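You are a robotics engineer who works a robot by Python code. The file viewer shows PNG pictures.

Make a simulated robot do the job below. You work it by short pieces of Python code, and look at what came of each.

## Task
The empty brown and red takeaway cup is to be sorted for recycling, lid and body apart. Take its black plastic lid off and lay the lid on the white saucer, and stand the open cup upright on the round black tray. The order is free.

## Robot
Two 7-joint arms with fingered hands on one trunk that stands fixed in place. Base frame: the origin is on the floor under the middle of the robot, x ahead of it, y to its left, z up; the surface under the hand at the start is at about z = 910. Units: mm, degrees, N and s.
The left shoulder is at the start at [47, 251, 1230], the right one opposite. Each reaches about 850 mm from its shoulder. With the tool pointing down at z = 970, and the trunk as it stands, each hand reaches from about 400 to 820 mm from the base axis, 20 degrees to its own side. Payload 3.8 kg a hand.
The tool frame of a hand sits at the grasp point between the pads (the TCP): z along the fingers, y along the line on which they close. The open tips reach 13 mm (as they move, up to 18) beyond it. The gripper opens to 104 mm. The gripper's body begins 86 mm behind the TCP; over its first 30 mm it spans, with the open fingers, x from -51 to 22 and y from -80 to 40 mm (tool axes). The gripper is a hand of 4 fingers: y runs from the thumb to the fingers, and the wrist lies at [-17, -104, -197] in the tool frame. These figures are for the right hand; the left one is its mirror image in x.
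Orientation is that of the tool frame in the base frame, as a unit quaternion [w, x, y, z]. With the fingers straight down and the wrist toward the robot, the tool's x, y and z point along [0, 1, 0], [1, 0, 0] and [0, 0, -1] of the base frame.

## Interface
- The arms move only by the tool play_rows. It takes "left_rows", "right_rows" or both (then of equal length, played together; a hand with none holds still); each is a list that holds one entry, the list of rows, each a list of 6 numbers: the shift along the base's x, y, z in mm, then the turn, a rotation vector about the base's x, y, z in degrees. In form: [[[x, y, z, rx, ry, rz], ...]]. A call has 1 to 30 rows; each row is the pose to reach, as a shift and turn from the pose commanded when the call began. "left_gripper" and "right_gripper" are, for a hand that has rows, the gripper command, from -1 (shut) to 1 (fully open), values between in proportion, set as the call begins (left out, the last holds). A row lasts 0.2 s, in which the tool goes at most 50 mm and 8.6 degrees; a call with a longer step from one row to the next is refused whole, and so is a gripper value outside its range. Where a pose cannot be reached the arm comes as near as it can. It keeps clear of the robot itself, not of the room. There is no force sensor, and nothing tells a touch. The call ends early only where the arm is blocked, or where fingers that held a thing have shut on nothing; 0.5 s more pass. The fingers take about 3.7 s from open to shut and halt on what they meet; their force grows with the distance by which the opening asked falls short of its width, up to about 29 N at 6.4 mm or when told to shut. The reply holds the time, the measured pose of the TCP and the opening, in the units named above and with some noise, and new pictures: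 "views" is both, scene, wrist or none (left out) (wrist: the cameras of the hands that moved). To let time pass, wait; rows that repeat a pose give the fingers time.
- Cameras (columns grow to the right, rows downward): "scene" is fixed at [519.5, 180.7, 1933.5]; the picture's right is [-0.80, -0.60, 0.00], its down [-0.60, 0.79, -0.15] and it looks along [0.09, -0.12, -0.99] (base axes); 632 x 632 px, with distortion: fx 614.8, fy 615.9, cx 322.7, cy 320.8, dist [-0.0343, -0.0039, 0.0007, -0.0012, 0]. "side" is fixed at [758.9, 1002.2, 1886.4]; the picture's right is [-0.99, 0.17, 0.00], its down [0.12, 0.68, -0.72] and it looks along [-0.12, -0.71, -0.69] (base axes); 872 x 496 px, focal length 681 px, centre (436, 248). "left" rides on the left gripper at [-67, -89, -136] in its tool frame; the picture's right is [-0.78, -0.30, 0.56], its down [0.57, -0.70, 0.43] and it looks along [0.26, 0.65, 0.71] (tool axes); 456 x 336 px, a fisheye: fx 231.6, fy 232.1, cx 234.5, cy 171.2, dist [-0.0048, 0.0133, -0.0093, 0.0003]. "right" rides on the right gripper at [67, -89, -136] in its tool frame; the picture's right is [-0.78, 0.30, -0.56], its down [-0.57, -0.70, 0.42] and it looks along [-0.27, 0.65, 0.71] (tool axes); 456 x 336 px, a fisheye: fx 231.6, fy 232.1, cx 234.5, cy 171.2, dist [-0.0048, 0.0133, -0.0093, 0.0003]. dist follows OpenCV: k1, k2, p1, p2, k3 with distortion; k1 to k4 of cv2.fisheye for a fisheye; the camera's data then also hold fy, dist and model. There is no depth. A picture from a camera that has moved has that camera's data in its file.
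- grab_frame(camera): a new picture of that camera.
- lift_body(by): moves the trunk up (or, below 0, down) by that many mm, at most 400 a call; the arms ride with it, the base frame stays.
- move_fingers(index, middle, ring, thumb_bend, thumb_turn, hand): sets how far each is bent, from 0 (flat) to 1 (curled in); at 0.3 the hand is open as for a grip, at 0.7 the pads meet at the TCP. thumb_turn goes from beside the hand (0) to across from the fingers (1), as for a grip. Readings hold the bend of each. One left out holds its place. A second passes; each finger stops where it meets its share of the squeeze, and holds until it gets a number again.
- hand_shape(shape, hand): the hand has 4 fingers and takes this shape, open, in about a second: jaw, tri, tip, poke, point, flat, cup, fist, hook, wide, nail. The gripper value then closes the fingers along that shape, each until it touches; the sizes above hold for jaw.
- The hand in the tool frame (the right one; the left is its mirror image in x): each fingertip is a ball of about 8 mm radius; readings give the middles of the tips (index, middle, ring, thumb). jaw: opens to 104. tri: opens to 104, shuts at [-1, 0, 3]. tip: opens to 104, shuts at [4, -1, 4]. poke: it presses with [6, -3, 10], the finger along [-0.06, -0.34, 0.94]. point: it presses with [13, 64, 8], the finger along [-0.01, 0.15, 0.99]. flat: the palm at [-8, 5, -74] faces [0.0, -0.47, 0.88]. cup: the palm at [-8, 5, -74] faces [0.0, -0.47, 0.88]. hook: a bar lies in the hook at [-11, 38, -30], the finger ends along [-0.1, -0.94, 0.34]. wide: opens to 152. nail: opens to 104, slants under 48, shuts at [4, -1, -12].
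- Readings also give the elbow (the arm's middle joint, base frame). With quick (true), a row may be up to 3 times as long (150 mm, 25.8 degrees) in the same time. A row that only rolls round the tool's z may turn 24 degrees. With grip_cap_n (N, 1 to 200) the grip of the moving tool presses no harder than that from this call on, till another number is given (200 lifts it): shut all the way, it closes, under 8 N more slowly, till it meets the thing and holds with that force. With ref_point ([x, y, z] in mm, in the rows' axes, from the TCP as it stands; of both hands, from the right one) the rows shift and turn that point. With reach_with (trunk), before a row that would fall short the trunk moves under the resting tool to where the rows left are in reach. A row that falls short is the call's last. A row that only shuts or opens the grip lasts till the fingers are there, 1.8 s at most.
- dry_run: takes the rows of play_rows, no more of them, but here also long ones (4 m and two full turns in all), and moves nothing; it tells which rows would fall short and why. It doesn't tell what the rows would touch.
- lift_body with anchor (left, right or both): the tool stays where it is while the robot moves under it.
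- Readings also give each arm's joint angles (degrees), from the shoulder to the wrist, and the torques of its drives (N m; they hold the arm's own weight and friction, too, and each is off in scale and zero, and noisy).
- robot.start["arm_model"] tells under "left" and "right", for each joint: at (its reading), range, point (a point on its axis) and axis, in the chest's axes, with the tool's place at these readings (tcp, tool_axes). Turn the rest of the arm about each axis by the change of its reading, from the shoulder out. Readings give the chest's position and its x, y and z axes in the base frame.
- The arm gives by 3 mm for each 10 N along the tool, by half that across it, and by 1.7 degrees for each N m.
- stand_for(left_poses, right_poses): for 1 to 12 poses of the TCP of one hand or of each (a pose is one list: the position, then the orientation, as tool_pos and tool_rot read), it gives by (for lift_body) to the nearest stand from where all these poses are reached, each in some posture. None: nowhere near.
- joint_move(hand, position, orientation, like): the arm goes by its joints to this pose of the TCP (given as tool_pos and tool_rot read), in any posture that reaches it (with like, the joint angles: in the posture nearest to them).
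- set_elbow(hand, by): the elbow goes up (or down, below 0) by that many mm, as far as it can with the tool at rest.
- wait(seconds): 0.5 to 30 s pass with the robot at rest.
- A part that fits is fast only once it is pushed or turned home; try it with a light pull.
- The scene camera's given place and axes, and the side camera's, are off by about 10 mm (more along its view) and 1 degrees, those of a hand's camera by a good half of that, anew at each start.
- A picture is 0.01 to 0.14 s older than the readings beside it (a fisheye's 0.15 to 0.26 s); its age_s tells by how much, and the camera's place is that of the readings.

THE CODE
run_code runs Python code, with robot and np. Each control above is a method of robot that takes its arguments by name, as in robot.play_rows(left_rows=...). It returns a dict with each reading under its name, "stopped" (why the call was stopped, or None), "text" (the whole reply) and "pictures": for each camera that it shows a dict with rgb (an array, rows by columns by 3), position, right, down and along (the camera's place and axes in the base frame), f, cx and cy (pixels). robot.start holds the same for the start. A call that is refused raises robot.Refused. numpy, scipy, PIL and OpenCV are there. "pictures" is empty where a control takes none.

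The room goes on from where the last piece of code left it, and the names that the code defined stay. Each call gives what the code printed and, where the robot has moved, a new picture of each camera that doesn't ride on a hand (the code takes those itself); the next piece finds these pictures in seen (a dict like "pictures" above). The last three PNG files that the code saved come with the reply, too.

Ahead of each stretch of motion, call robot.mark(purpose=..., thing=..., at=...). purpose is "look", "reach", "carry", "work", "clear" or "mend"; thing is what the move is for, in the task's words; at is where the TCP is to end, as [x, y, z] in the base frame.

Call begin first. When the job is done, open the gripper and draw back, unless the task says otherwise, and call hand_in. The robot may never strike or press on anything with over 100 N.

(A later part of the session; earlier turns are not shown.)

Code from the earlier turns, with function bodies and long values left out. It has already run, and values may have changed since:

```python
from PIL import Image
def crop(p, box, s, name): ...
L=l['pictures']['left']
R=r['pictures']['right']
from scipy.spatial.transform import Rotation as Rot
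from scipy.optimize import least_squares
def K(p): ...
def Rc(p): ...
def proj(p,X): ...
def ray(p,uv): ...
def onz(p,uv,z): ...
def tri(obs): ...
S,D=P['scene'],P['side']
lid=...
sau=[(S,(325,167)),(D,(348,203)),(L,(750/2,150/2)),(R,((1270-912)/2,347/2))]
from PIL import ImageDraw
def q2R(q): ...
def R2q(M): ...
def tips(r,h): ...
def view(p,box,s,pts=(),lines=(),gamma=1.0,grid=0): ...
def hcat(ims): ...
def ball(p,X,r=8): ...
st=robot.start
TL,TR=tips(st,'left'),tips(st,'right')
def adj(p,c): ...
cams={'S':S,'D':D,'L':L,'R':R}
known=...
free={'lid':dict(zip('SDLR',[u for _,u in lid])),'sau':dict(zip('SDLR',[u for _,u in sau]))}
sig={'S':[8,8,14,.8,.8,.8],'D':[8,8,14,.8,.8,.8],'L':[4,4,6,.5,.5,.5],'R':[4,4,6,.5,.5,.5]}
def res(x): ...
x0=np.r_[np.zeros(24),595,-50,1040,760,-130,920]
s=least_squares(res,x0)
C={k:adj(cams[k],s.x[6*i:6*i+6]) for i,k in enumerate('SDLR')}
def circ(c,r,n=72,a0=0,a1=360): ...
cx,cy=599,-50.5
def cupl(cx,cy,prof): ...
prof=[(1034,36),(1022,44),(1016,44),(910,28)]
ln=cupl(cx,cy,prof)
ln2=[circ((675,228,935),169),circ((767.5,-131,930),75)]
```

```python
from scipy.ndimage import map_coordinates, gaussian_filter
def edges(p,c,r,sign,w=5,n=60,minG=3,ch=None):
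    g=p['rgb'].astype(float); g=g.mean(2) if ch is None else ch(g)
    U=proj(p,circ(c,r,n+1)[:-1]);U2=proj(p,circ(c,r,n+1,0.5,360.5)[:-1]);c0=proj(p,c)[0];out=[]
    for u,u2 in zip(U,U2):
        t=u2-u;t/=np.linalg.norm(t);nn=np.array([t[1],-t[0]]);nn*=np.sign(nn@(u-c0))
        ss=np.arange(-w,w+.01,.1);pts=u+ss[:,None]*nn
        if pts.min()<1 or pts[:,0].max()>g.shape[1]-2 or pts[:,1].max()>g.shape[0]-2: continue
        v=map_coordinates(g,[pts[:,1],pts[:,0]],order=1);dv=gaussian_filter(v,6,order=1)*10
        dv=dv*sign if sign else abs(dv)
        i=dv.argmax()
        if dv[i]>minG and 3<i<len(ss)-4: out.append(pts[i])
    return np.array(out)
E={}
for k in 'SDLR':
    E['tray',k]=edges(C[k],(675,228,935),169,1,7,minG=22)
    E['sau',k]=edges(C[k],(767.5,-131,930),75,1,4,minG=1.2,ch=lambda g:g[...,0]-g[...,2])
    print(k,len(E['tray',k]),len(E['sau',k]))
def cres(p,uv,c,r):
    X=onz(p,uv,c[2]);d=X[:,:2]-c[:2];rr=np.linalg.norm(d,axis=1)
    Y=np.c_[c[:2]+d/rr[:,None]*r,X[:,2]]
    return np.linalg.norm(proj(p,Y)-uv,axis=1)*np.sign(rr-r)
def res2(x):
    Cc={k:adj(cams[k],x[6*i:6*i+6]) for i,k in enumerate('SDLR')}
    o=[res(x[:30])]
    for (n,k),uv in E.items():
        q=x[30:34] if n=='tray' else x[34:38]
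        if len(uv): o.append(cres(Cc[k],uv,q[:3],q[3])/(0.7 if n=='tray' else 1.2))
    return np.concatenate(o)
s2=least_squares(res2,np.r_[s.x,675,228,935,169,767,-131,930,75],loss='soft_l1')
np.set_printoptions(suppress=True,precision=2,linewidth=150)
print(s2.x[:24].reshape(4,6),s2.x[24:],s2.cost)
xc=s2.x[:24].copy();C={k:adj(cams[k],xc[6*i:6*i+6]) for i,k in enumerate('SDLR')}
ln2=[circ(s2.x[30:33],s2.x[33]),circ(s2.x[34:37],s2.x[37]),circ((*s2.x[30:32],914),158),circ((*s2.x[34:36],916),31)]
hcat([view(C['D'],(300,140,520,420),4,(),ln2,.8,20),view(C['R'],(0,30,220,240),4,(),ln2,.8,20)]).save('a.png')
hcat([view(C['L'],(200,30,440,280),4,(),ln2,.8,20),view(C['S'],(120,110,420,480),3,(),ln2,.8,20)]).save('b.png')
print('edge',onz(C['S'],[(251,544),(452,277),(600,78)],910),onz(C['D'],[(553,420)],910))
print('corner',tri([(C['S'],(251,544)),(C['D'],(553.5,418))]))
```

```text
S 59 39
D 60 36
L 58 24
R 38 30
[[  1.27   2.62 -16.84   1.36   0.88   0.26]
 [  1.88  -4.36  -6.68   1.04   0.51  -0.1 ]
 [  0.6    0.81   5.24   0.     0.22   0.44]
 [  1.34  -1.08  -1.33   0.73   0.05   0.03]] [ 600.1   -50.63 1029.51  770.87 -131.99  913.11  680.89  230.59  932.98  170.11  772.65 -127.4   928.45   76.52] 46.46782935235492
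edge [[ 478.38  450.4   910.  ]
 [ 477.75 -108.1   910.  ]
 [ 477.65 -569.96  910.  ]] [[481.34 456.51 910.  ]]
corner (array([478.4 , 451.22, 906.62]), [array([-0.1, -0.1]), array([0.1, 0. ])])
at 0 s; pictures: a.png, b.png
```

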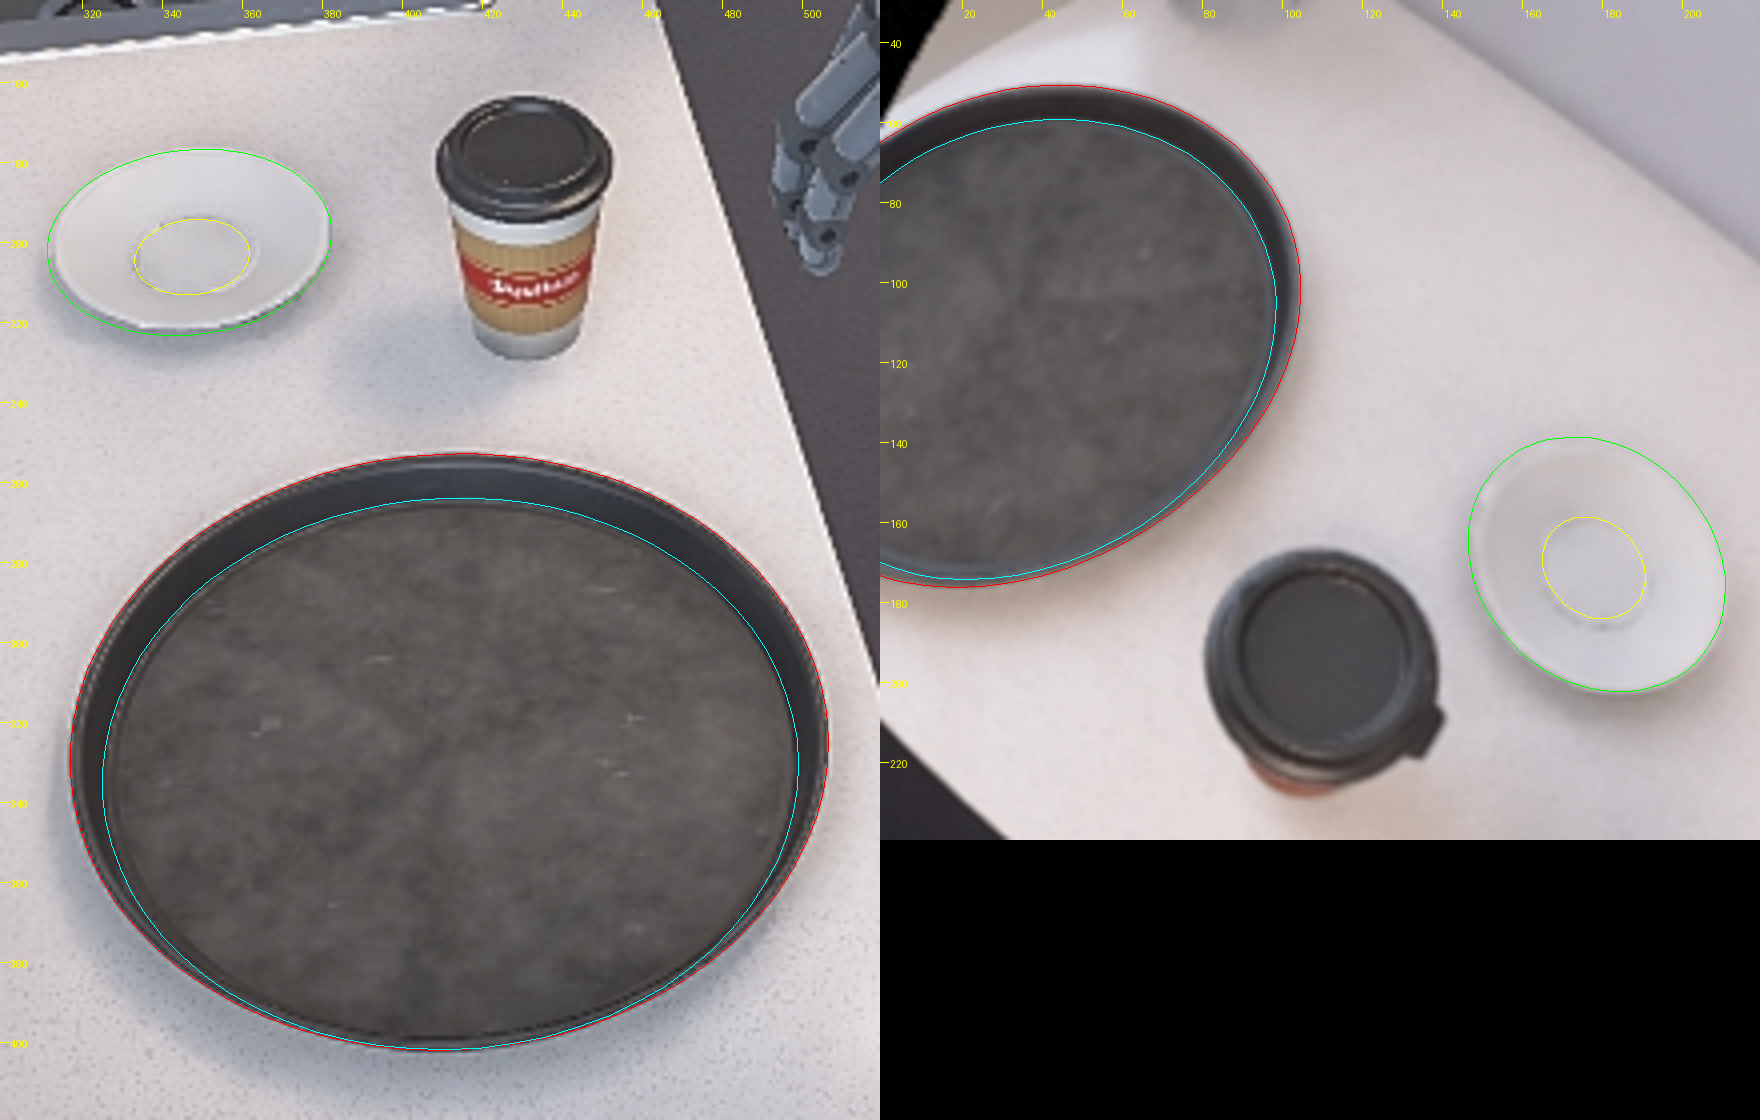

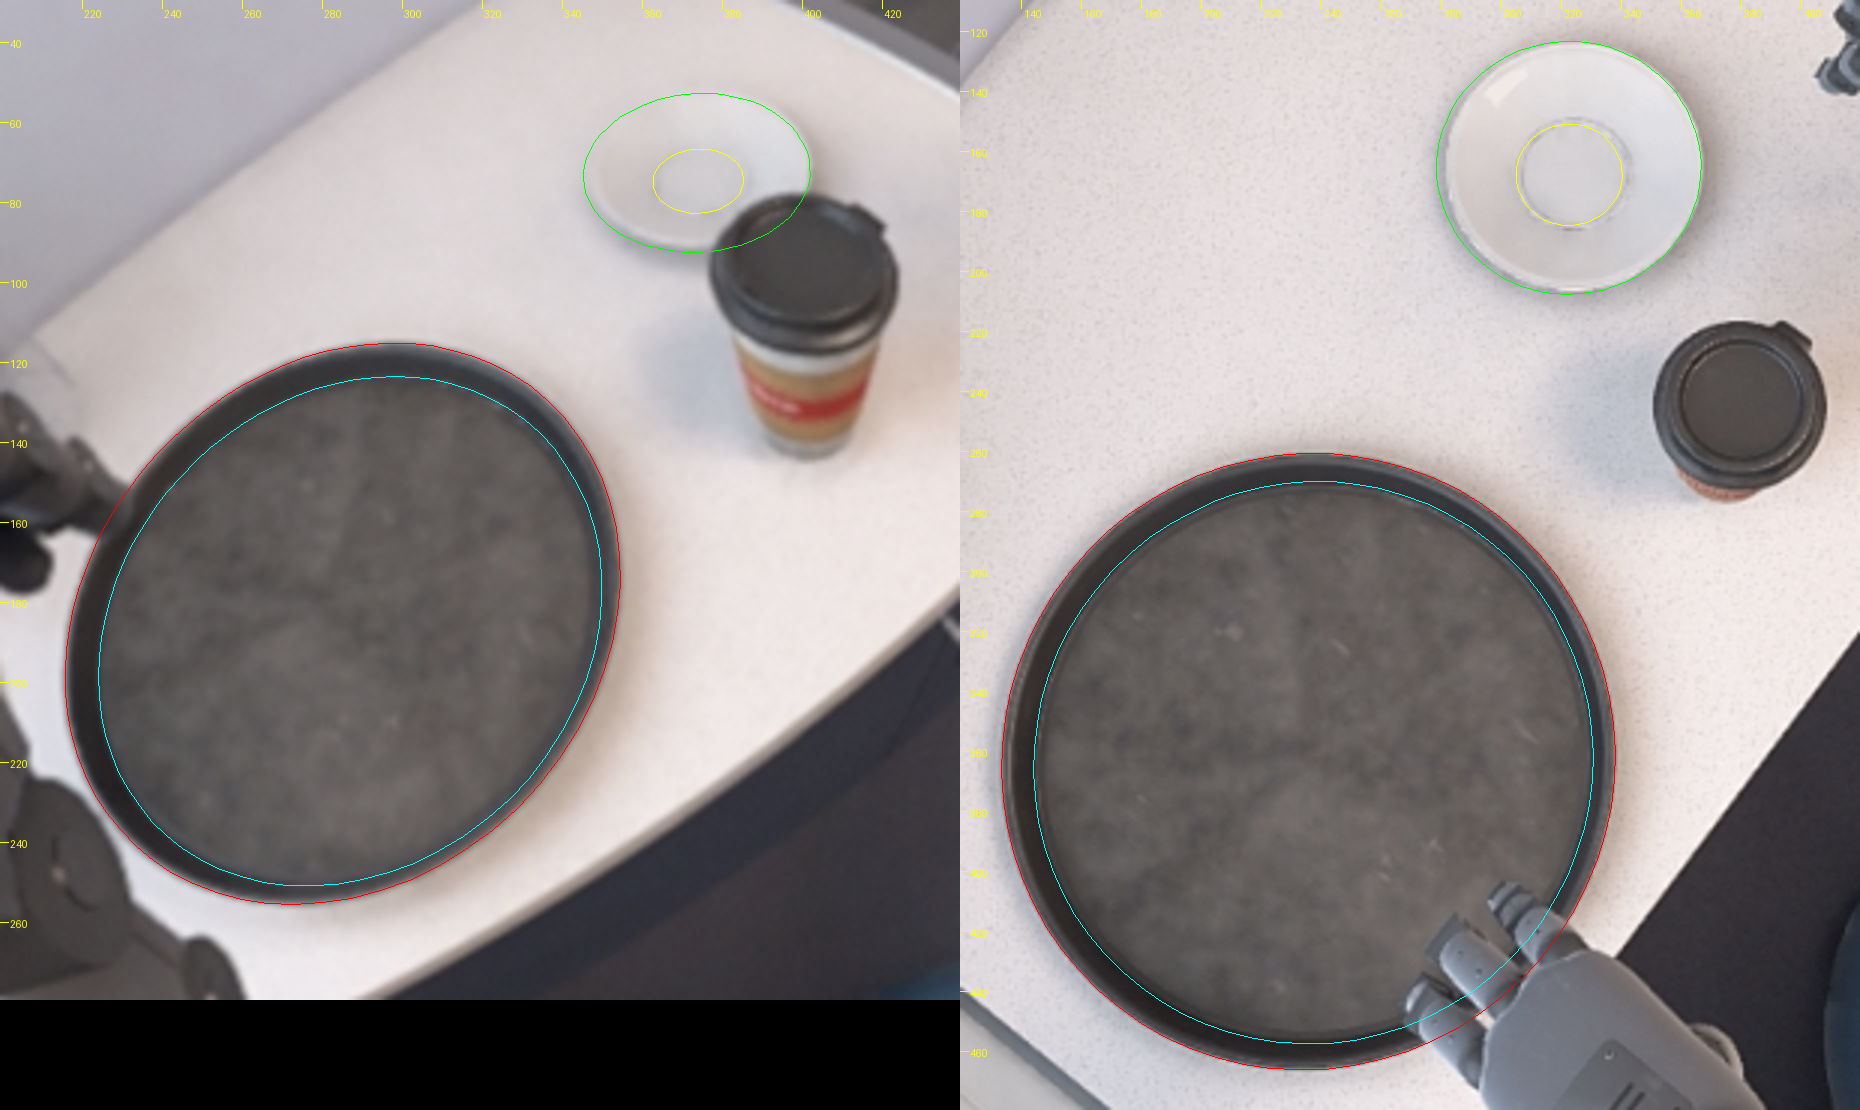

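```python
from scipy.spatial.transform import Slerp
def Rside(az,pitch):
    a,p=np.radians([az,pitch]); z=np.array([np.cos(a)*np.cos(p),np.sin(a)*np.cos(p),-np.sin(p)])
    y=np.array([-np.sin(a),np.cos(a),0]); return np.c_[np.cross(y,z),y,z]
Rdown=np.array([[0,1,0],[1,0,0],[0,0,-1.]])
def Rtop(yaw): return Rot.from_euler('z',yaw,degrees=True).as_matrix()@Rdown
cmd={h:(np.array(st[h+'_tool_pos'],float),q2R(st[h+'_tool_rot'])) for h in('left','right')}
def torows(h,poses):
    p0,R0=cmd[h]
    return [[[float(v) for v in np.r_[np.array(p)-p0,Rot.from_matrix(M@R0.T).as_rotvec(degrees=True)]] for p,M in poses]]
for az in(-45,-60,-75):
  for pt in (12,):
    M=Rside(az,pt);g=np.array([600,-51,975.])
    ps=[(g-M[:,2]*100+[0,0,15],M),(g,M),(g+[0,0,60],M),((660,215,1035),Rside(az+20,pt)),((660,215,979),Rside(az+20,pt))]
    print(az,pt,robot.dry_run(left_rows=torows('left',ps))['text'])
for yaw in(0,15,30):
    M=Rtop(yaw)
    ps=[((600,-51,1080),M),((600,-51,1025),M),((600,-51,1080),M),((770,-130,1000),M),((770,-130,932),M)]
    print(yaw,robot.dry_run(right_rows=torows('right',ps))['text'])
```

```text
-45 12 every row is in reach
left fingertips at the last pose, as now bent (base frame): [[688.0, 266.0, 992.0], [685.0, 269.0, 969.0], [677.0, 272.0, 946.0], [634.0, 160.0, 980.0]]
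-60 12 every row is in reach
left fingertips at the last pose, as now bent (base frame): [[700.0, 257.0, 992.0], [698.0, 260.0, 969.0], [691.0, 266.0, 946.0], [620.0, 168.0, 980.0]]
-75 12 every row is in reach
left fingertips at the last pose, as now bent (base frame): [[709.0, 244.0, 992.0], [708.0, 248.0, 969.0], [703.0, 255.0, 946.0], [610.0, 179.0, 980.0]]
0 right hand would fall short: row 4, 5 (row 4: the arm is stretched; short by 4.0 mm and 0.0 degrees; the last pose is in reach with the trunk moved by -50.0 mm; with reach_with the robot looks for a place from which the rows are in reach)
right fingertips at the last pose, as now bent (base frame): [[827.0, -118.0, 930.0], [828.0, -141.0, 929.0], [827.0, -165.0, 933.0], [708.0, -130.0, 932.0]]
15 right hand would fall short: row 4, 5 (row 4: the arm is stretched; short by 9.0 mm and 0.0 degrees; the last pose is in reach with the trunk moved by -50.0 mm; with reach_with the robot looks for a place from which the rows are in reach)
right fingertips at the last pose, as now bent (base frame): [[822.0, -104.0, 930.0], [829.0, -125.0, 929.0], [834.0, -149.0, 933.0], [710.0, -146.0, 932.0]]
30 right hand would fall short: row 4, 5 (row 4: the arm is stretched; short by 23.0 mm and 0.0 degrees; the last pose is in reach with the trunk moved by -100.0 mm; with reach_with the robot looks for a place from which the rows are in reach)
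right fingertips at the last pose, as now bent (base frame): [[813.0, -91.0, 930.0], [826.0, -110.0, 929.0], [837.0, -131.0, 933.0], [716.0, -160.0, 932.0]]
at 0 s; pictures: scene, side
```

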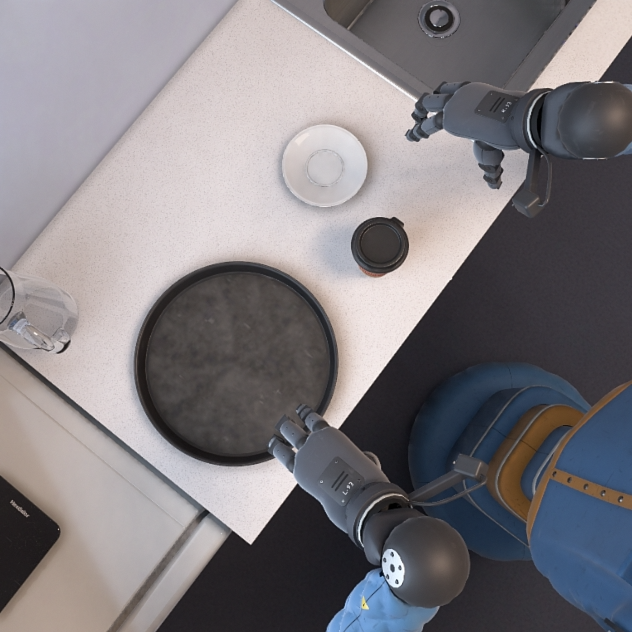

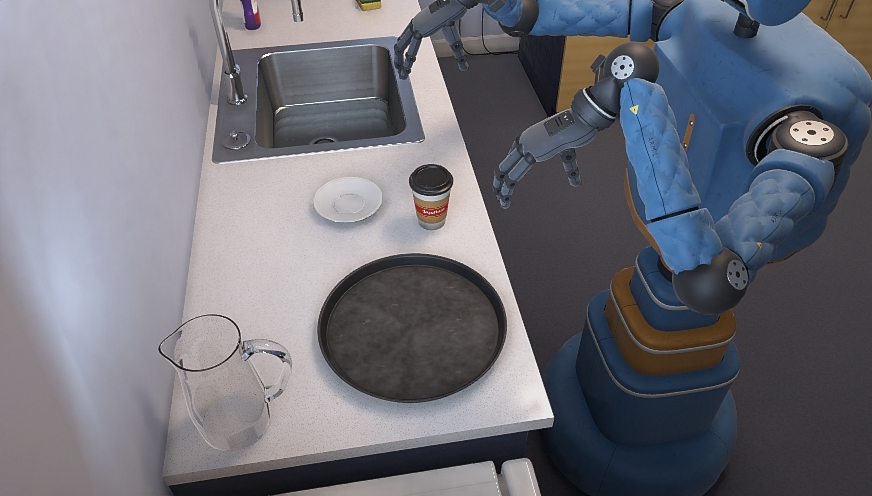

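```python
M=Rside(-60,12);g=np.array([600,-51,975.])
lp=[(g-M[:,2]*100+[0,0,15],M),(g,M),((670,220,1035),Rside(-45,12)),((670,220,979),Rside(-45,12))]
rp=[((600,-51,1025),Rtop(0)),((600,-51,1080),Rtop(0)),((780,-130,1000),Rtop(0)),((780,-130,925),Rtop(0))]
f=lambda ps:[[float(v) for v in list(p)+R2q(M)] for p,M in ps]
print(robot.stand_for(left_poses=f(lp),right_poses=f(rp))['text'])
am=st['arm_model']['right'];pt=np.array(am['point'])
print(np.linalg.norm(pt[3]-pt[1]),np.linalg.norm(pt[5]-pt[3]))
sh=np.array([47,-251,1230.])
for dz in(0,-50,-80,-120):
    print(dz,[np.linalg.norm(np.array([770-104,-130-17,z+197])-sh-[0,0,dz]) for z in(932,1000)])
```

```text
by: None
323.69161249559744 299.0483740133024
0 [np.float64(635.7499508454562), np.float64(628.5427590864443)]
-50 [np.float64(629.7443925911529), np.float64(627.9060439269557)]
-80 [np.float64(628.0270694802892), np.float64(629.4330782537569)]
-120 [np.float64(627.9633747281763), np.float64(633.6765736556781)]
at 0 s; pictures: scene, side
```

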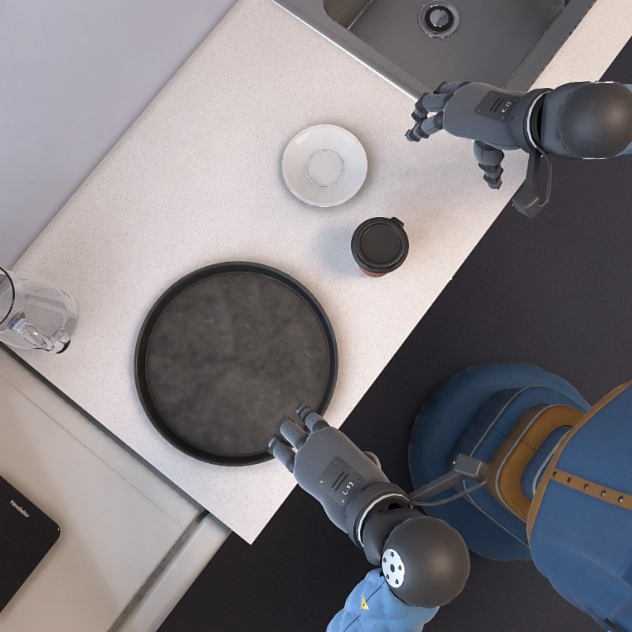

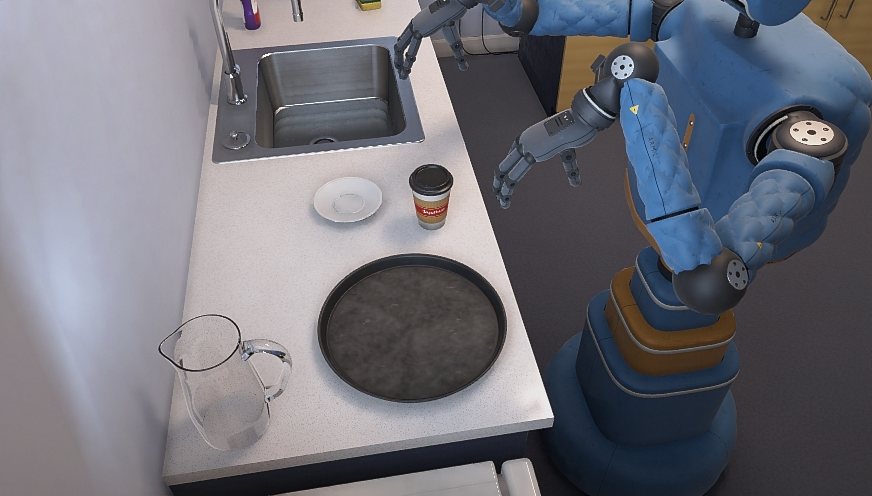

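```python
print('L',robot.stand_for(left_poses=f(lp))['text'])
for x in(760,770,780,790,800,820):
    rp=[((600,-51,1025),Rtop(0)),((x,-130,990),Rtop(0)),((x,-130,930),Rtop(0))]
    print(x,robot.stand_for(right_poses=f(rp))['text'])
for x in(750,760,765):
    print(x,robot.dry_run(right_rows=torows('right',[((600,-51,1025),Rtop(0)),((x,-130,990),Rtop(0)),((x,-130,932),Rtop(0))]))['text'])
print(robot.dry_run(left_rows=torows('left',lp[:2]),right_rows=torows('right',[((600,-51,1080),Rtop(0)),((600,-51,1025),Rtop(0))]))['text'])
```

```text
L by: 0.0
760 by: -300.0
770 by: -300.0
780 by: -300.0
790 by: None
800 by: None
820 by: None
750 every row is in reach
right fingertips at the last pose, as now bent (base frame): [[807.0, -118.0, 930.0], [808.0, -141.0, 929.0], [807.0, -165.0, 933.0], [688.0, -130.0, 932.0]]
760 every row is in reach
right fingertips at the last pose, as now bent (base frame): [[817.0, -118.0, 930.0], [818.0, -141.0, 929.0], [817.0, -165.0, 933.0], [698.0, -130.0, 932.0]]
765 right hand would fall short: row 3 (row 3: the arm is stretched; short by 29.0 mm and 0.0 degrees; the last pose is in reach with the trunk moved by -150.0 mm; with reach_with the robot looks for a place from which the rows are in reach)
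right fingertips at the last pose, as now bent (base frame): [[822.0, -118.0, 930.0], [823.0, -141.0, 929.0], [822.0, -165.0, 933.0], [703.0, -130.0, 932.0]]
every row is in reach
left fingertips at the last pose, as now bent (base frame): [[652.0, -26.0, 988.0], [651.0, -22.0, 965.0], [646.0, -15.0, 942.0], [547.0, -82.0, 976.0]]
right fingertips at the last pose, as now bent (base frame): [[657.0, -39.0, 1023.0], [658.0, -62.0, 1022.0], [657.0, -86.0, 1026.0], [538.0, -51.0, 1025.0]]
at 0 s; pictures: scene, side
```

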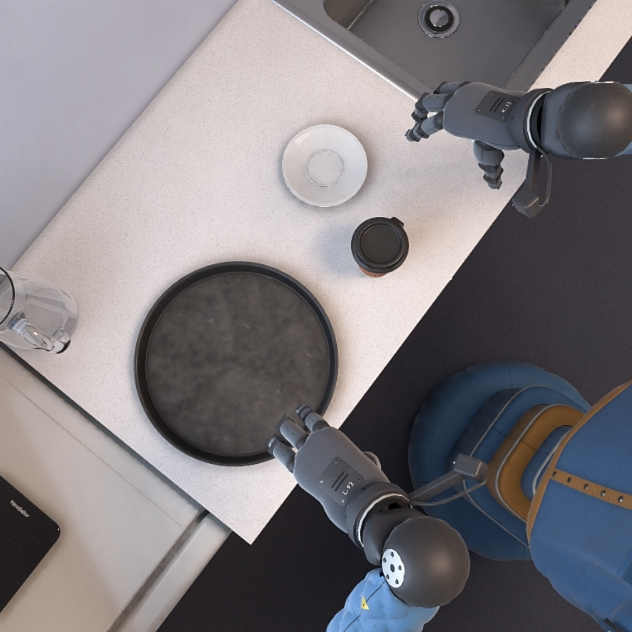

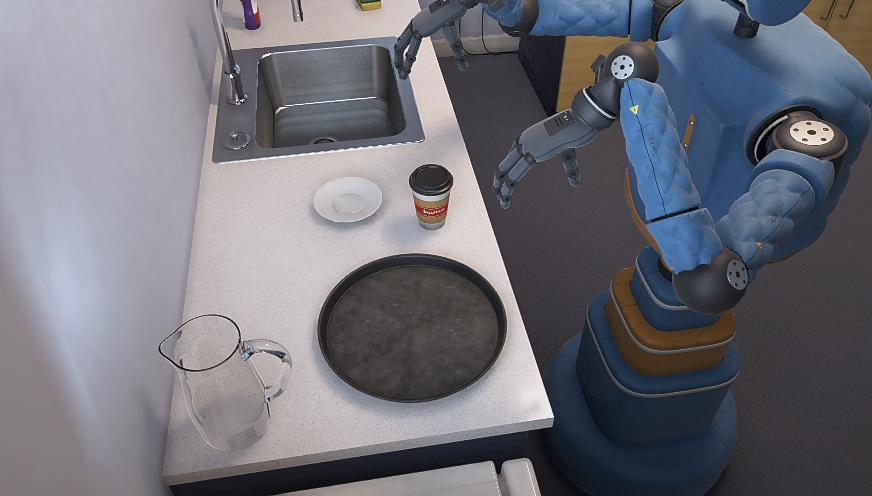

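```python
def show(r):
    print('t',r['time'],'stopped',r['stopped'])
    for h in('left','right'):
        print(h,r[h+'_tool_pos'],r[h+'_tool_rot'],'w',r[h+'_grip_width'],r[h+'_bend'],'\n  tips',r[h+'_fingertips'],'\n  q',r[h+'_joint angles'],'tau',r[h+'_joint torques'],'elb',r[h+'_elbow'])
    print('chest',r['chest position'])
robot.mark(purpose='reach',thing='takeaway cup',at=[600,-51,975])
r=robot.lift_body(by=-110);show(r);print(r['chest axes'])
cmd={h:(np.array(r[h+'_tool_pos'],float),q2R(r[h+'_tool_rot'])) for h in('left','right')}
print(robot.dry_run(left_rows=torows('left',lp))['text'])
for x in(770,780,790):
    print(x,robot.dry_run(right_rows=torows('right',[((600,-51,1075),Rtop(0)),((600,-51,1025),Rtop(0)),((600,-51,1070),Rtop(0)),((x,-130,1000),Rtop(0)),((x,-130,932),Rtop(0))]))['text'])
L1=robot.grab_frame(camera='left')['pictures']['left'];R1=robot.grab_frame(camera='right')['pictures']['right']
def cal(p,k): return adj(p,xc[6*'SDLR'.index(k):][:6])
prof=[(1033,36),(1025,43),(1019,44.3),(909,27)]
ln=cupl(600,-50.6,prof)+[circ((770,-130,928),74)]
hcat([view(cal(L1,'L'),(280,0,456,180),5,(),ln,.7,20),view(cal(R1,'R'),(40,110,240,290),5,(),ln,.7,20)]).save('a.png')
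```

```text
t 1.9 stopped None
left [473.6, 226.8, 1108.9] [-0.001, 0.707, 0.707, -0.001] w 103.8 [0.3, 0.3, 0.3, 0.3, 0.98] 
  tips [[-12.0, 59.0, 2.9], [11.5, 59.7, 3.9], [34.8, 60.0, 0.0], [0.3, -59.6, 0.7]] 
  q [93.4, 46.2, -42.6, 124.0, 72.5, -115.9, 61.7] tau [18.0, -0.7, 5.0, -2.41, -0.76, 0.06, 0.08] elb [310.6, 468.0, 1118.2]
right [576.4, -154.5, 1101.5] [0.001, 0.707, 0.707, -0.001] w 103.7 [0.3, 0.3, 0.3, 0.3, 0.98] 
  tips [[11.5, 59.7, 3.3], [-11.0, 59.7, 4.1], [-35.6, 59.5, -0.1], [-0.2, -60.3, 1.9]] 
  q [89.9, 24.7, -42.5, 101.8, 50.0, -115.8, 49.6] tau [19.77, 1.92, 3.68, 0.78, -0.5, 0.59, -0.13] elb [380.0, -367.2, 1096.9]
chest [61.7, 2.6, 1119.9]
[[0.9876, 0.0, -0.1571], [0.0, 1.0, -0.0003], [0.1571, 0.0003, 0.9876]]
every row is in reach
left fingertips at the last pose, as now bent (base frame): [[716.0, 258.0, 990.0], [714.0, 262.0, 968.0], [707.0, 268.0, 945.0], [629.0, 177.0, 979.0]]
770 every row is in reach
right fingertips at the last pose, as now bent (base frame): [[828.0, -118.0, 929.0], [829.0, -141.0, 928.0], [829.0, -165.0, 932.0], [709.0, -130.0, 931.0]]
780 every row is in reach
right fingertips at the last pose, as now bent (base frame): [[838.0, -118.0, 929.0], [839.0, -141.0, 928.0], [839.0, -165.0, 932.0], [719.0, -130.0, 931.0]]
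790 every row is in reach
right fingertips at the last pose, as now bent (base frame): [[848.0, -118.0, 929.0], [849.0, -141.0, 928.0], [849.0, -165.0, 932.0], [729.0, -130.0, 931.0]]
at 2 s; pictures: scene, side, a.png
```

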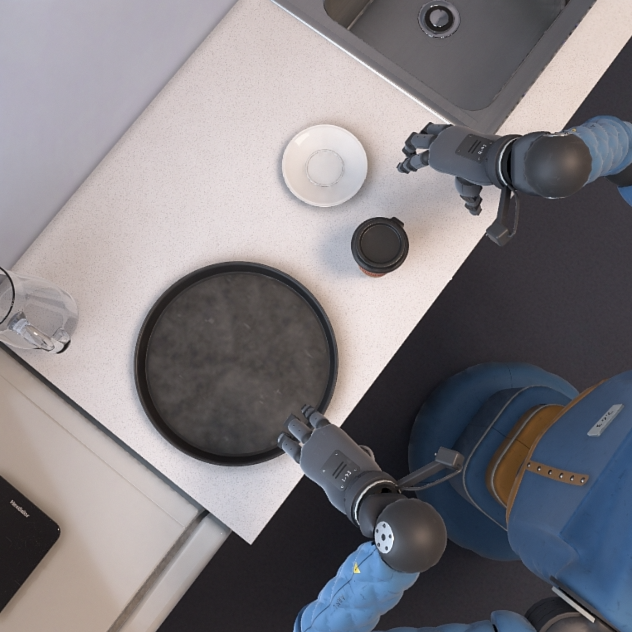

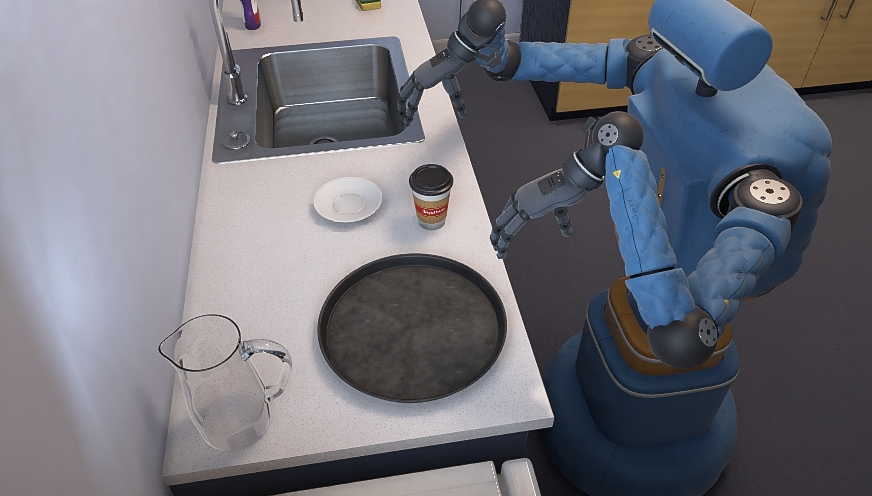

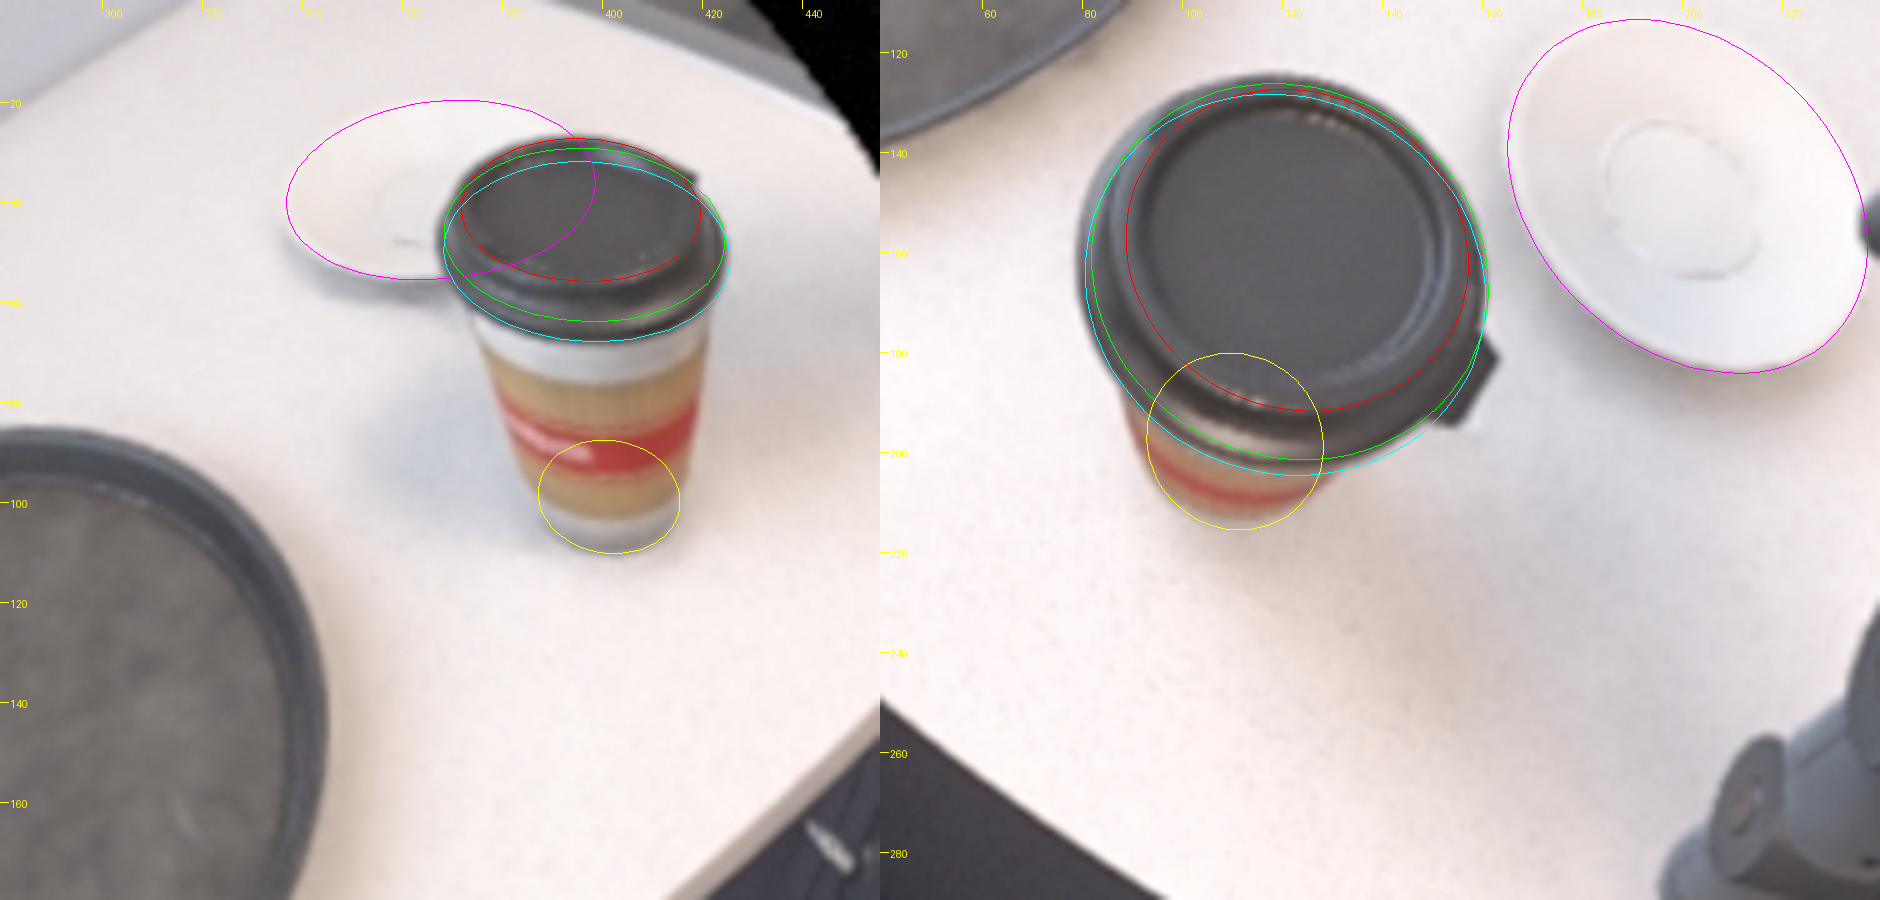

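```python
def ease(n,a=.25):
    t=np.linspace(0,1,2001);v=np.minimum(1,np.minimum(t,1-t)/a);v=v*v*(3-2*v);s=np.cumsum(v);s/=s[-1]
    return np.interp(np.arange(1,n+1)/n,t,s)
def bez(P,s):
    P=[np.array(p,float) for p in P]
    while len(P)>1:P=[a*(1-s)+b*s for a,b in zip(P[:-1],P[1:])]
    return P[0]
def path(h,ctrl,M,n,a=.25,rs=(0,1)):
    p0,R0=cmd[h];sl=Slerp([0,1],Rot.from_matrix([R0,M]))
    return [(bez([p0]+list(ctrl),s),sl(np.clip((s-rs[0])/(rs[1]-rs[0]),0,1)).as_matrix()) for s in ease(n,a)]
def steps(h,ps):
    a=[cmd[h]]+ps
    return max(np.linalg.norm(np.array(p[0])-q[0]) for p,q in zip(a,a[1:])),max(np.degrees(Rot.from_matrix(p[1]@q[1].T).magnitude()) for p,q in zip(a,a[1:]))
def play(left=None,right=None,**kw):
    if left: kw['left_rows']=torows('left',left)
    if right: kw['right_rows']=torows('right',right)
    r=robot.play_rows(**kw)
    if left: cmd['left']=(np.array(left[-1][0],float),left[-1][1])
    if right: cmd['right']=(np.array(right[-1][0],float),right[-1][1])
    show(r)
    for h in('left','right'):
        print(h,'err',np.array(r[h+'_tool_pos'])-cmd[h][0],Rot.from_matrix(q2R(r[h+'_tool_rot'])@cmd[h][1].T).as_rotvec(degrees=True))
    return r
ML=Rside(-60,12);cup=np.array([600.3,-49.8]);g=np.r_[cup,973.]
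pre=g-ML[:,2]*65
lpz=path('left',[pre-ML[:,2]*90+[0,0,25],pre],ML,17,.2)
rpz=path('right',[(595,-70,1095),(600,-50,1065)],Rtop(0),17)
print(steps('left',lpz),steps('right',rpz))
box=np.array([[x,y,z] for x in(-25,51) for y in(-69,75) for z in(-129,12)])
for p,M in lpz[::2]: print(p,'wrist',p+M@[17,-104,-197],'cam',p+M@[-67,-89,-136],'low',(p+box@M.T)[:,2].min())
d=robot.dry_run(left_rows=torows('left',lpz),right_rows=torows('right',rpz))['text'];print(d)
if d.startswith('every'):
    robot.mark(purpose='reach',thing='black plastic lid',at=[600,-50,1065])
    show(robot.hand_shape(shape='tri',hand='right'))
    robot.mark(purpose='reach',thing='takeaway cup',at=[float(v) for v in pre])
    r=play(lpz,rpz)
    L2=robot.grab_frame(camera='left')['pictures']['left'];R2=robot.grab_frame(camera='right')['pictures']['right']
    ln=cupl(*cup,prof);r2=r
    hcat([view(cal(L2,'L'),(0,0,456,336),2,tips(r,'right'),ln,.7,20),view(cal(R2,'R'),(0,0,456,336),2,tips(r,'left'),ln,.7,20)]).save('a.png')
```

```text
(np.float64(23.82224912721866), np.float64(6.084116827662869)) (np.float64(11.757604277164747), np.float64(0.012712259212780425))
[ 474.16  225.21 1108.04] wrist [ 370.29  243.39 1305.  ] cam [ 385.44  158.99 1244.6 ] low 1095.6002137273572
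[ 483.34  199.46 1094.08] wrist [ 372.05  236.69 1284.19] cam [ 392.49  146.38 1234.91] low 1073.653967165468
[ 497.92  160.27 1072.73] wrist [ 373.71  225.43 1246.63] cam [ 402.3   128.99 1216.9 ] low 1040.528110706674
[ 512.25  123.97 1052.85] wrist [ 374.42  212.51 1204.76] cam [ 410.37  114.38 1195.8 ] low 1010.9218784252715
[ 526.28   90.65 1034.48] wrist [ 374.78  196.91 1159.65] cam [ 416.95  101.63 1171.71] low 985.3600607917847
[ 540.02   60.31 1017.62] wrist [ 375.4   177.84 1112.5 ] cam [ 422.37   89.82 1144.88] low 964.1656933665704
[ 553.45   32.97 1002.27] wrist [ 376.88  154.8  1064.68] cam [ 427.01   78.11 1115.76] low 947.5335125411275
[565.36  10.8  989.68] wrist [ 379.41  130.34 1022.04] cam [ 430.87   67.02 1087.95] low 936.4653534506442
[568.51   5.26 986.51] wrist [ 380.33  123.2  1010.84] cam [ 431.88   63.9  1080.33] low 934.1337919759171
every row is in reach
left fingertips at the last pose, as now bent (base frame): [[623.0, 31.0, 998.0], [622.0, 34.0, 975.0], [617.0, 42.0, 953.0], [517.0, -25.0, 987.0]]
right fingertips at the last pose, as now bent (base frame): [[658.0, -38.0, 1062.0], [659.0, -61.0, 1061.0], [659.0, -85.0, 1065.0], [539.0, -50.0, 1064.0]]
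t 2.8 stopped None
left [474.9, 227.4, 1107.4] [-0.001, 0.707, 0.707, -0.001] w 103.8 [0.3, 0.3, 0.3, 0.3, 0.98] 
  tips [[-12.0, 59.0, 2.9], [11.5, 59.7, 3.9], [34.8, 60.0, 0.0], [0.3, -59.6, 0.7]] 
  q [93.4, 46.2, -42.6, 123.9, 72.5, -115.8, 61.6] tau [18.44, -1.06, 5.35, -1.96, -0.63, 0.0, 0.14] elb [310.6, 468.0, 1118.2]
right [576.0, -152.5, 1100.0] [0.001, 0.707, 0.707, -0.001] w 104.1 [0.3, 0.3, 0.93, 0.3, 0.98] 
  tips [[11.5, 59.7, 3.3], [-11.0, 59.7, 4.1], [-30.1, -7.2, -52.5], [-0.2, -60.3, 1.9]] 
  q [89.9, 24.6, -42.5, 101.7, 50.0, -115.8, 49.6] tau [20.74, 1.8, 3.67, 1.01, -0.39, 0.5, -0.14] elb [380.0, -367.7, 1093.0]
chest [62.5, 0.0, 1119.4]
t 7.3 stopped None
left [568.3, 4.8, 987.2] [0.545, 0.389, 0.672, -0.315] w 103.8 [0.3, 0.3, 0.3, 0.3, 0.98] 
  tips [[-12.0, 59.0, 2.9], [11.5, 59.7, 3.9], [34.8, 60.0, 0.0], [0.3, -59.6, 0.7]] 
  q [44.4, 25.7, -51.3, 124.6, -7.6, -60.7, 131.3] tau [17.13, -0.93, 5.03, 2.92, -0.88, 0.3, 0.02] elb [267.2, 370.6, 885.9]
right [597.8, -50.7, 1066.2] [0.0, 0.707, 0.707, -0.001] w 103.9 [0.3, 0.3, 0.95, 0.3, 0.98] 
  tips [[11.5, 59.7, 3.3], [-11.0, 59.7, 4.1], [-30.2, -6.9, -53.6], [-0.2, -60.3, 1.9]] 
  q [100.4, 17.2, -65.5, 91.8, 55.9, -101.4, 63.6] tau [22.17, 1.57, 4.59, 0.11, -0.46, 0.4, -0.06] elb [393.4, -321.9, 1139.4]
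chest [62.3, -0.2, 1119.9]
left err [-0.21 -0.46  0.69] [-0.04 -0.06 -0.1 ]
right err [-2.2 -0.7  1.2] [-0.08  0.08  0.  ]
at 7 s; pictures: scene, side, a.png
```

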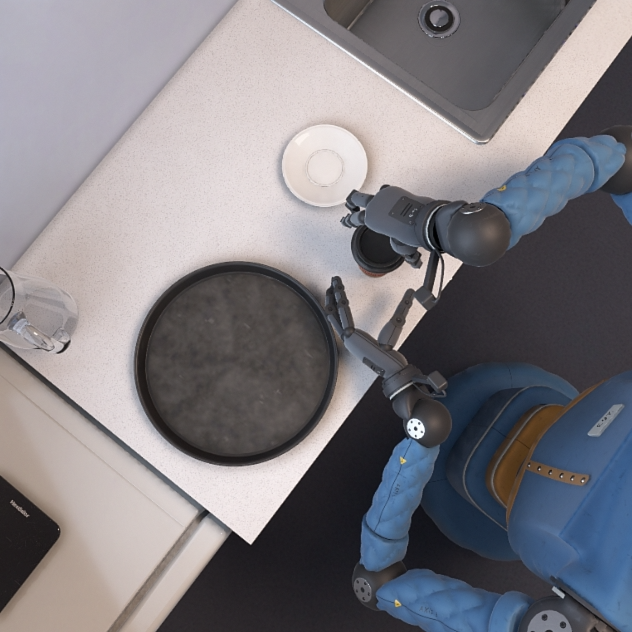

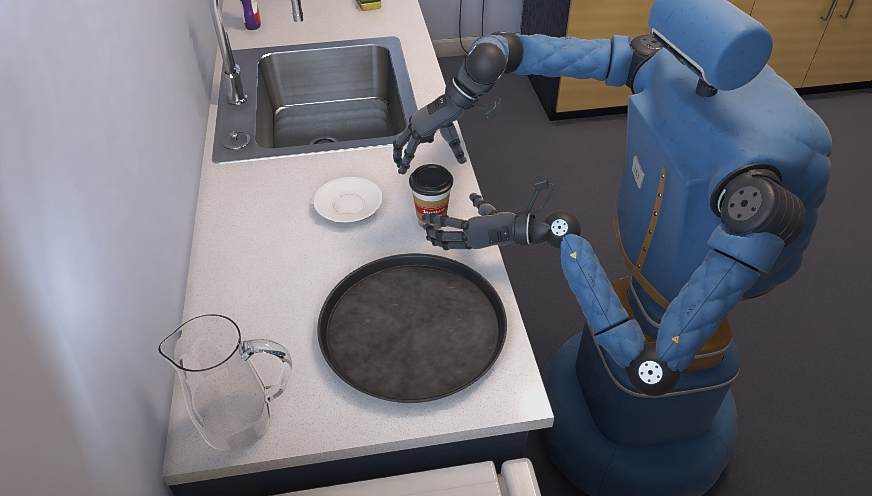

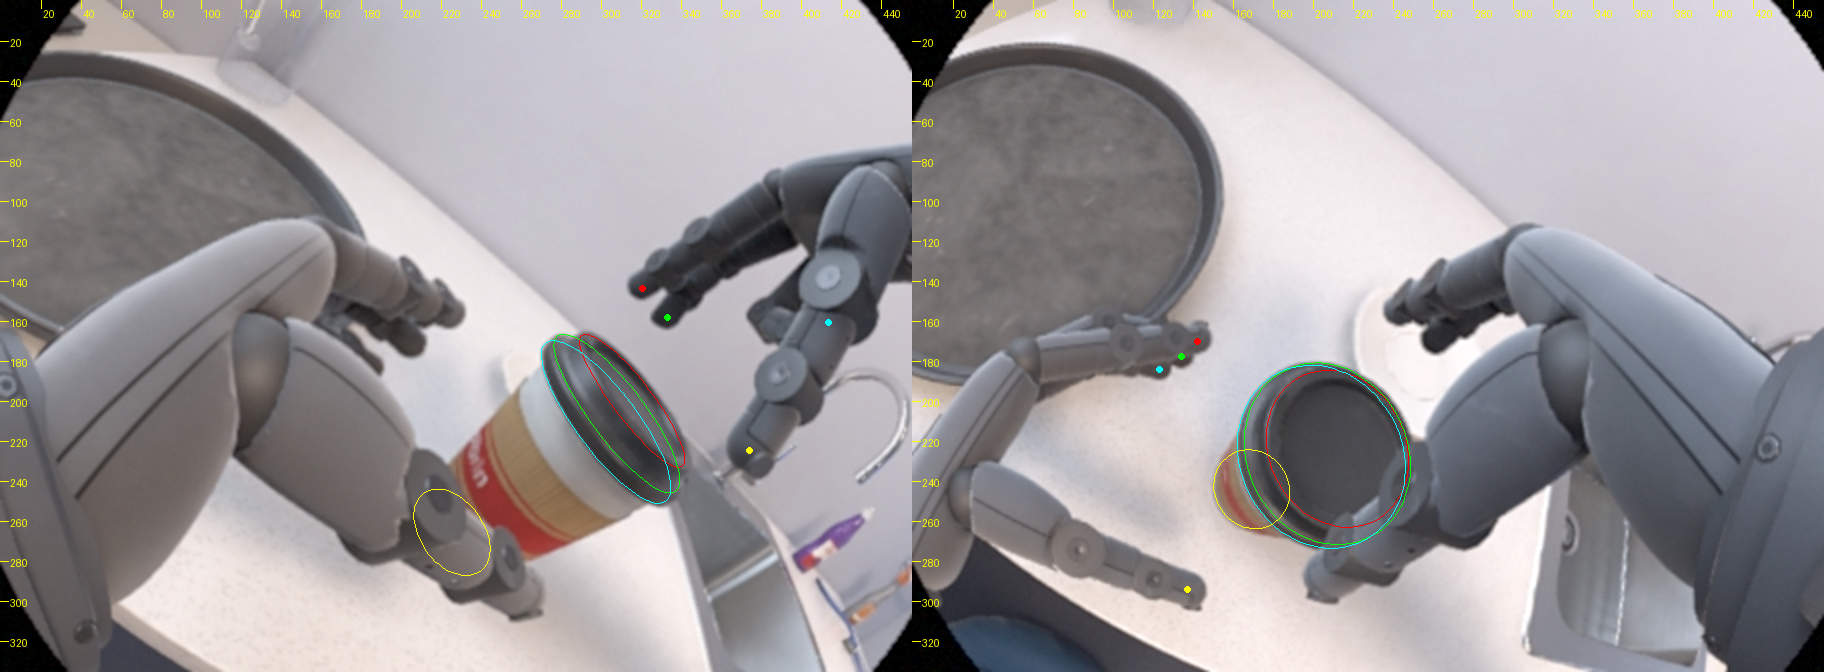

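```python
g=np.r_[cup,973.]+ML[:,2]*2
robot.mark(purpose='reach',thing='takeaway cup',at=[float(v) for v in g])
r=play(left=path('left',[g],ML,7,.35),left_gripper=0.8)
r=play(left=[(g,ML)],left_gripper=-1,grip_cap_n=12)
def wr(r,name='a.png',ln=(),s=2,bl=(0,0,456,336),br=(0,0,456,336)):
    a=cal(robot.grab_frame(camera='left')['pictures']['left'],'L');b=cal(robot.grab_frame(camera='right')['pictures']['right'],'R')
    hcat([view(a,bl,s,tips(r,'right'),ln,.7,20),view(b,br,s,tips(r,'left'),ln,.7,20)]).save(name);return a,b
L3,R3=wr(r,'a.png',ln,4,(170,100,400,330),(100,130,300,330))
print(tips(r,'left'))
```

```text
t 8.9 stopped None
left [601.4, -52.0, 973.1] [0.546, 0.39, 0.672, -0.314] w 95.2 [0.34, 0.34, 0.34, 0.32, 0.98] 
  tips [[-12.1, 53.1, 5.4], [10.7, 53.7, 4.2], [33.3, 55.0, -0.8], [0.1, -55.1, 2.6]] 
  q [47.8, 15.7, -54.7, 111.8, -12.1, -57.9, 132.2] tau [18.64, -3.05, 4.73, 3.68, -0.98, 0.16, 0.0] elb [290.9, 314.4, 884.5]
right [597.4, -50.7, 1065.5] [0.0, 0.707, 0.707, -0.001] w 103.9 [0.3, 0.3, 0.95, 0.3, 0.98] 
  tips [[11.5, 59.7, 3.3], [-11.0, 59.7, 4.1], [-30.2, -6.9, -53.6], [-0.2, -60.3, 1.9]] 
  q [100.4, 17.2, -65.5, 91.8, 55.9, -101.5, 63.6] tau [22.6, 1.64, 4.69, 0.08, -0.5, 0.37, -0.14] elb [393.4, -321.9, 1139.4]
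chest [62.6, -0.5, 1119.8]
left err [ 0.12 -0.51  0.52] [ 0.06 -0.22 -0.08]
right err [-2.6 -0.7  0.5] [-0.08  0.08  0.  ]
t 11.2 stopped None
left [601.1, -51.8, 973.1] [0.546, 0.39, 0.672, -0.314] w 69.4 [0.51, 0.52, 0.54, 0.36, 0.98] 
  tips [[-9.8, 33.4, 4.0], [10.7, 32.2, 3.8], [32.0, 28.8, 0.6], [-0.5, -50.2, 3.8]] 
  q [47.8, 15.7, -54.7, 111.8, -12.1, -57.9, 132.1] tau [19.1, -2.75, 4.63, 3.19, -0.81, 0.26, 0.03] elb [290.4, 313.2, 879.5]
right [597.4, -50.7, 1065.5] [0.0, 0.707, 0.707, -0.001] w 103.9 [0.3, 0.3, 0.95, 0.3, 0.98] 
  tips [[11.5, 59.7, 3.3], [-11.0, 59.7, 4.1], [-30.2, -6.9, -53.6], [-0.2, -60.3, 1.9]] 
  q [100.4, 17.2, -65.5, 91.8, 55.9, -101.4, 63.6] tau [21.92, 1.27, 4.52, -0.08, -0.6, 0.42, -0.02] elb [393.4, -321.9, 1139.4]
chest [62.5, -0.4, 1119.8]
left err [-0.18 -0.31  0.52] [ 0.06 -0.22 -0.08]
right err [-2.6 -0.7  0.5] [-0.08  0.08  0.  ]
[[632.98 -40.31 981.99]
 [629.8  -37.02 961.97]
 [623.16 -32.14 941.78]
 [559.5  -80.15 972.61]]
at 11 s; pictures: scene, side, a.png
```

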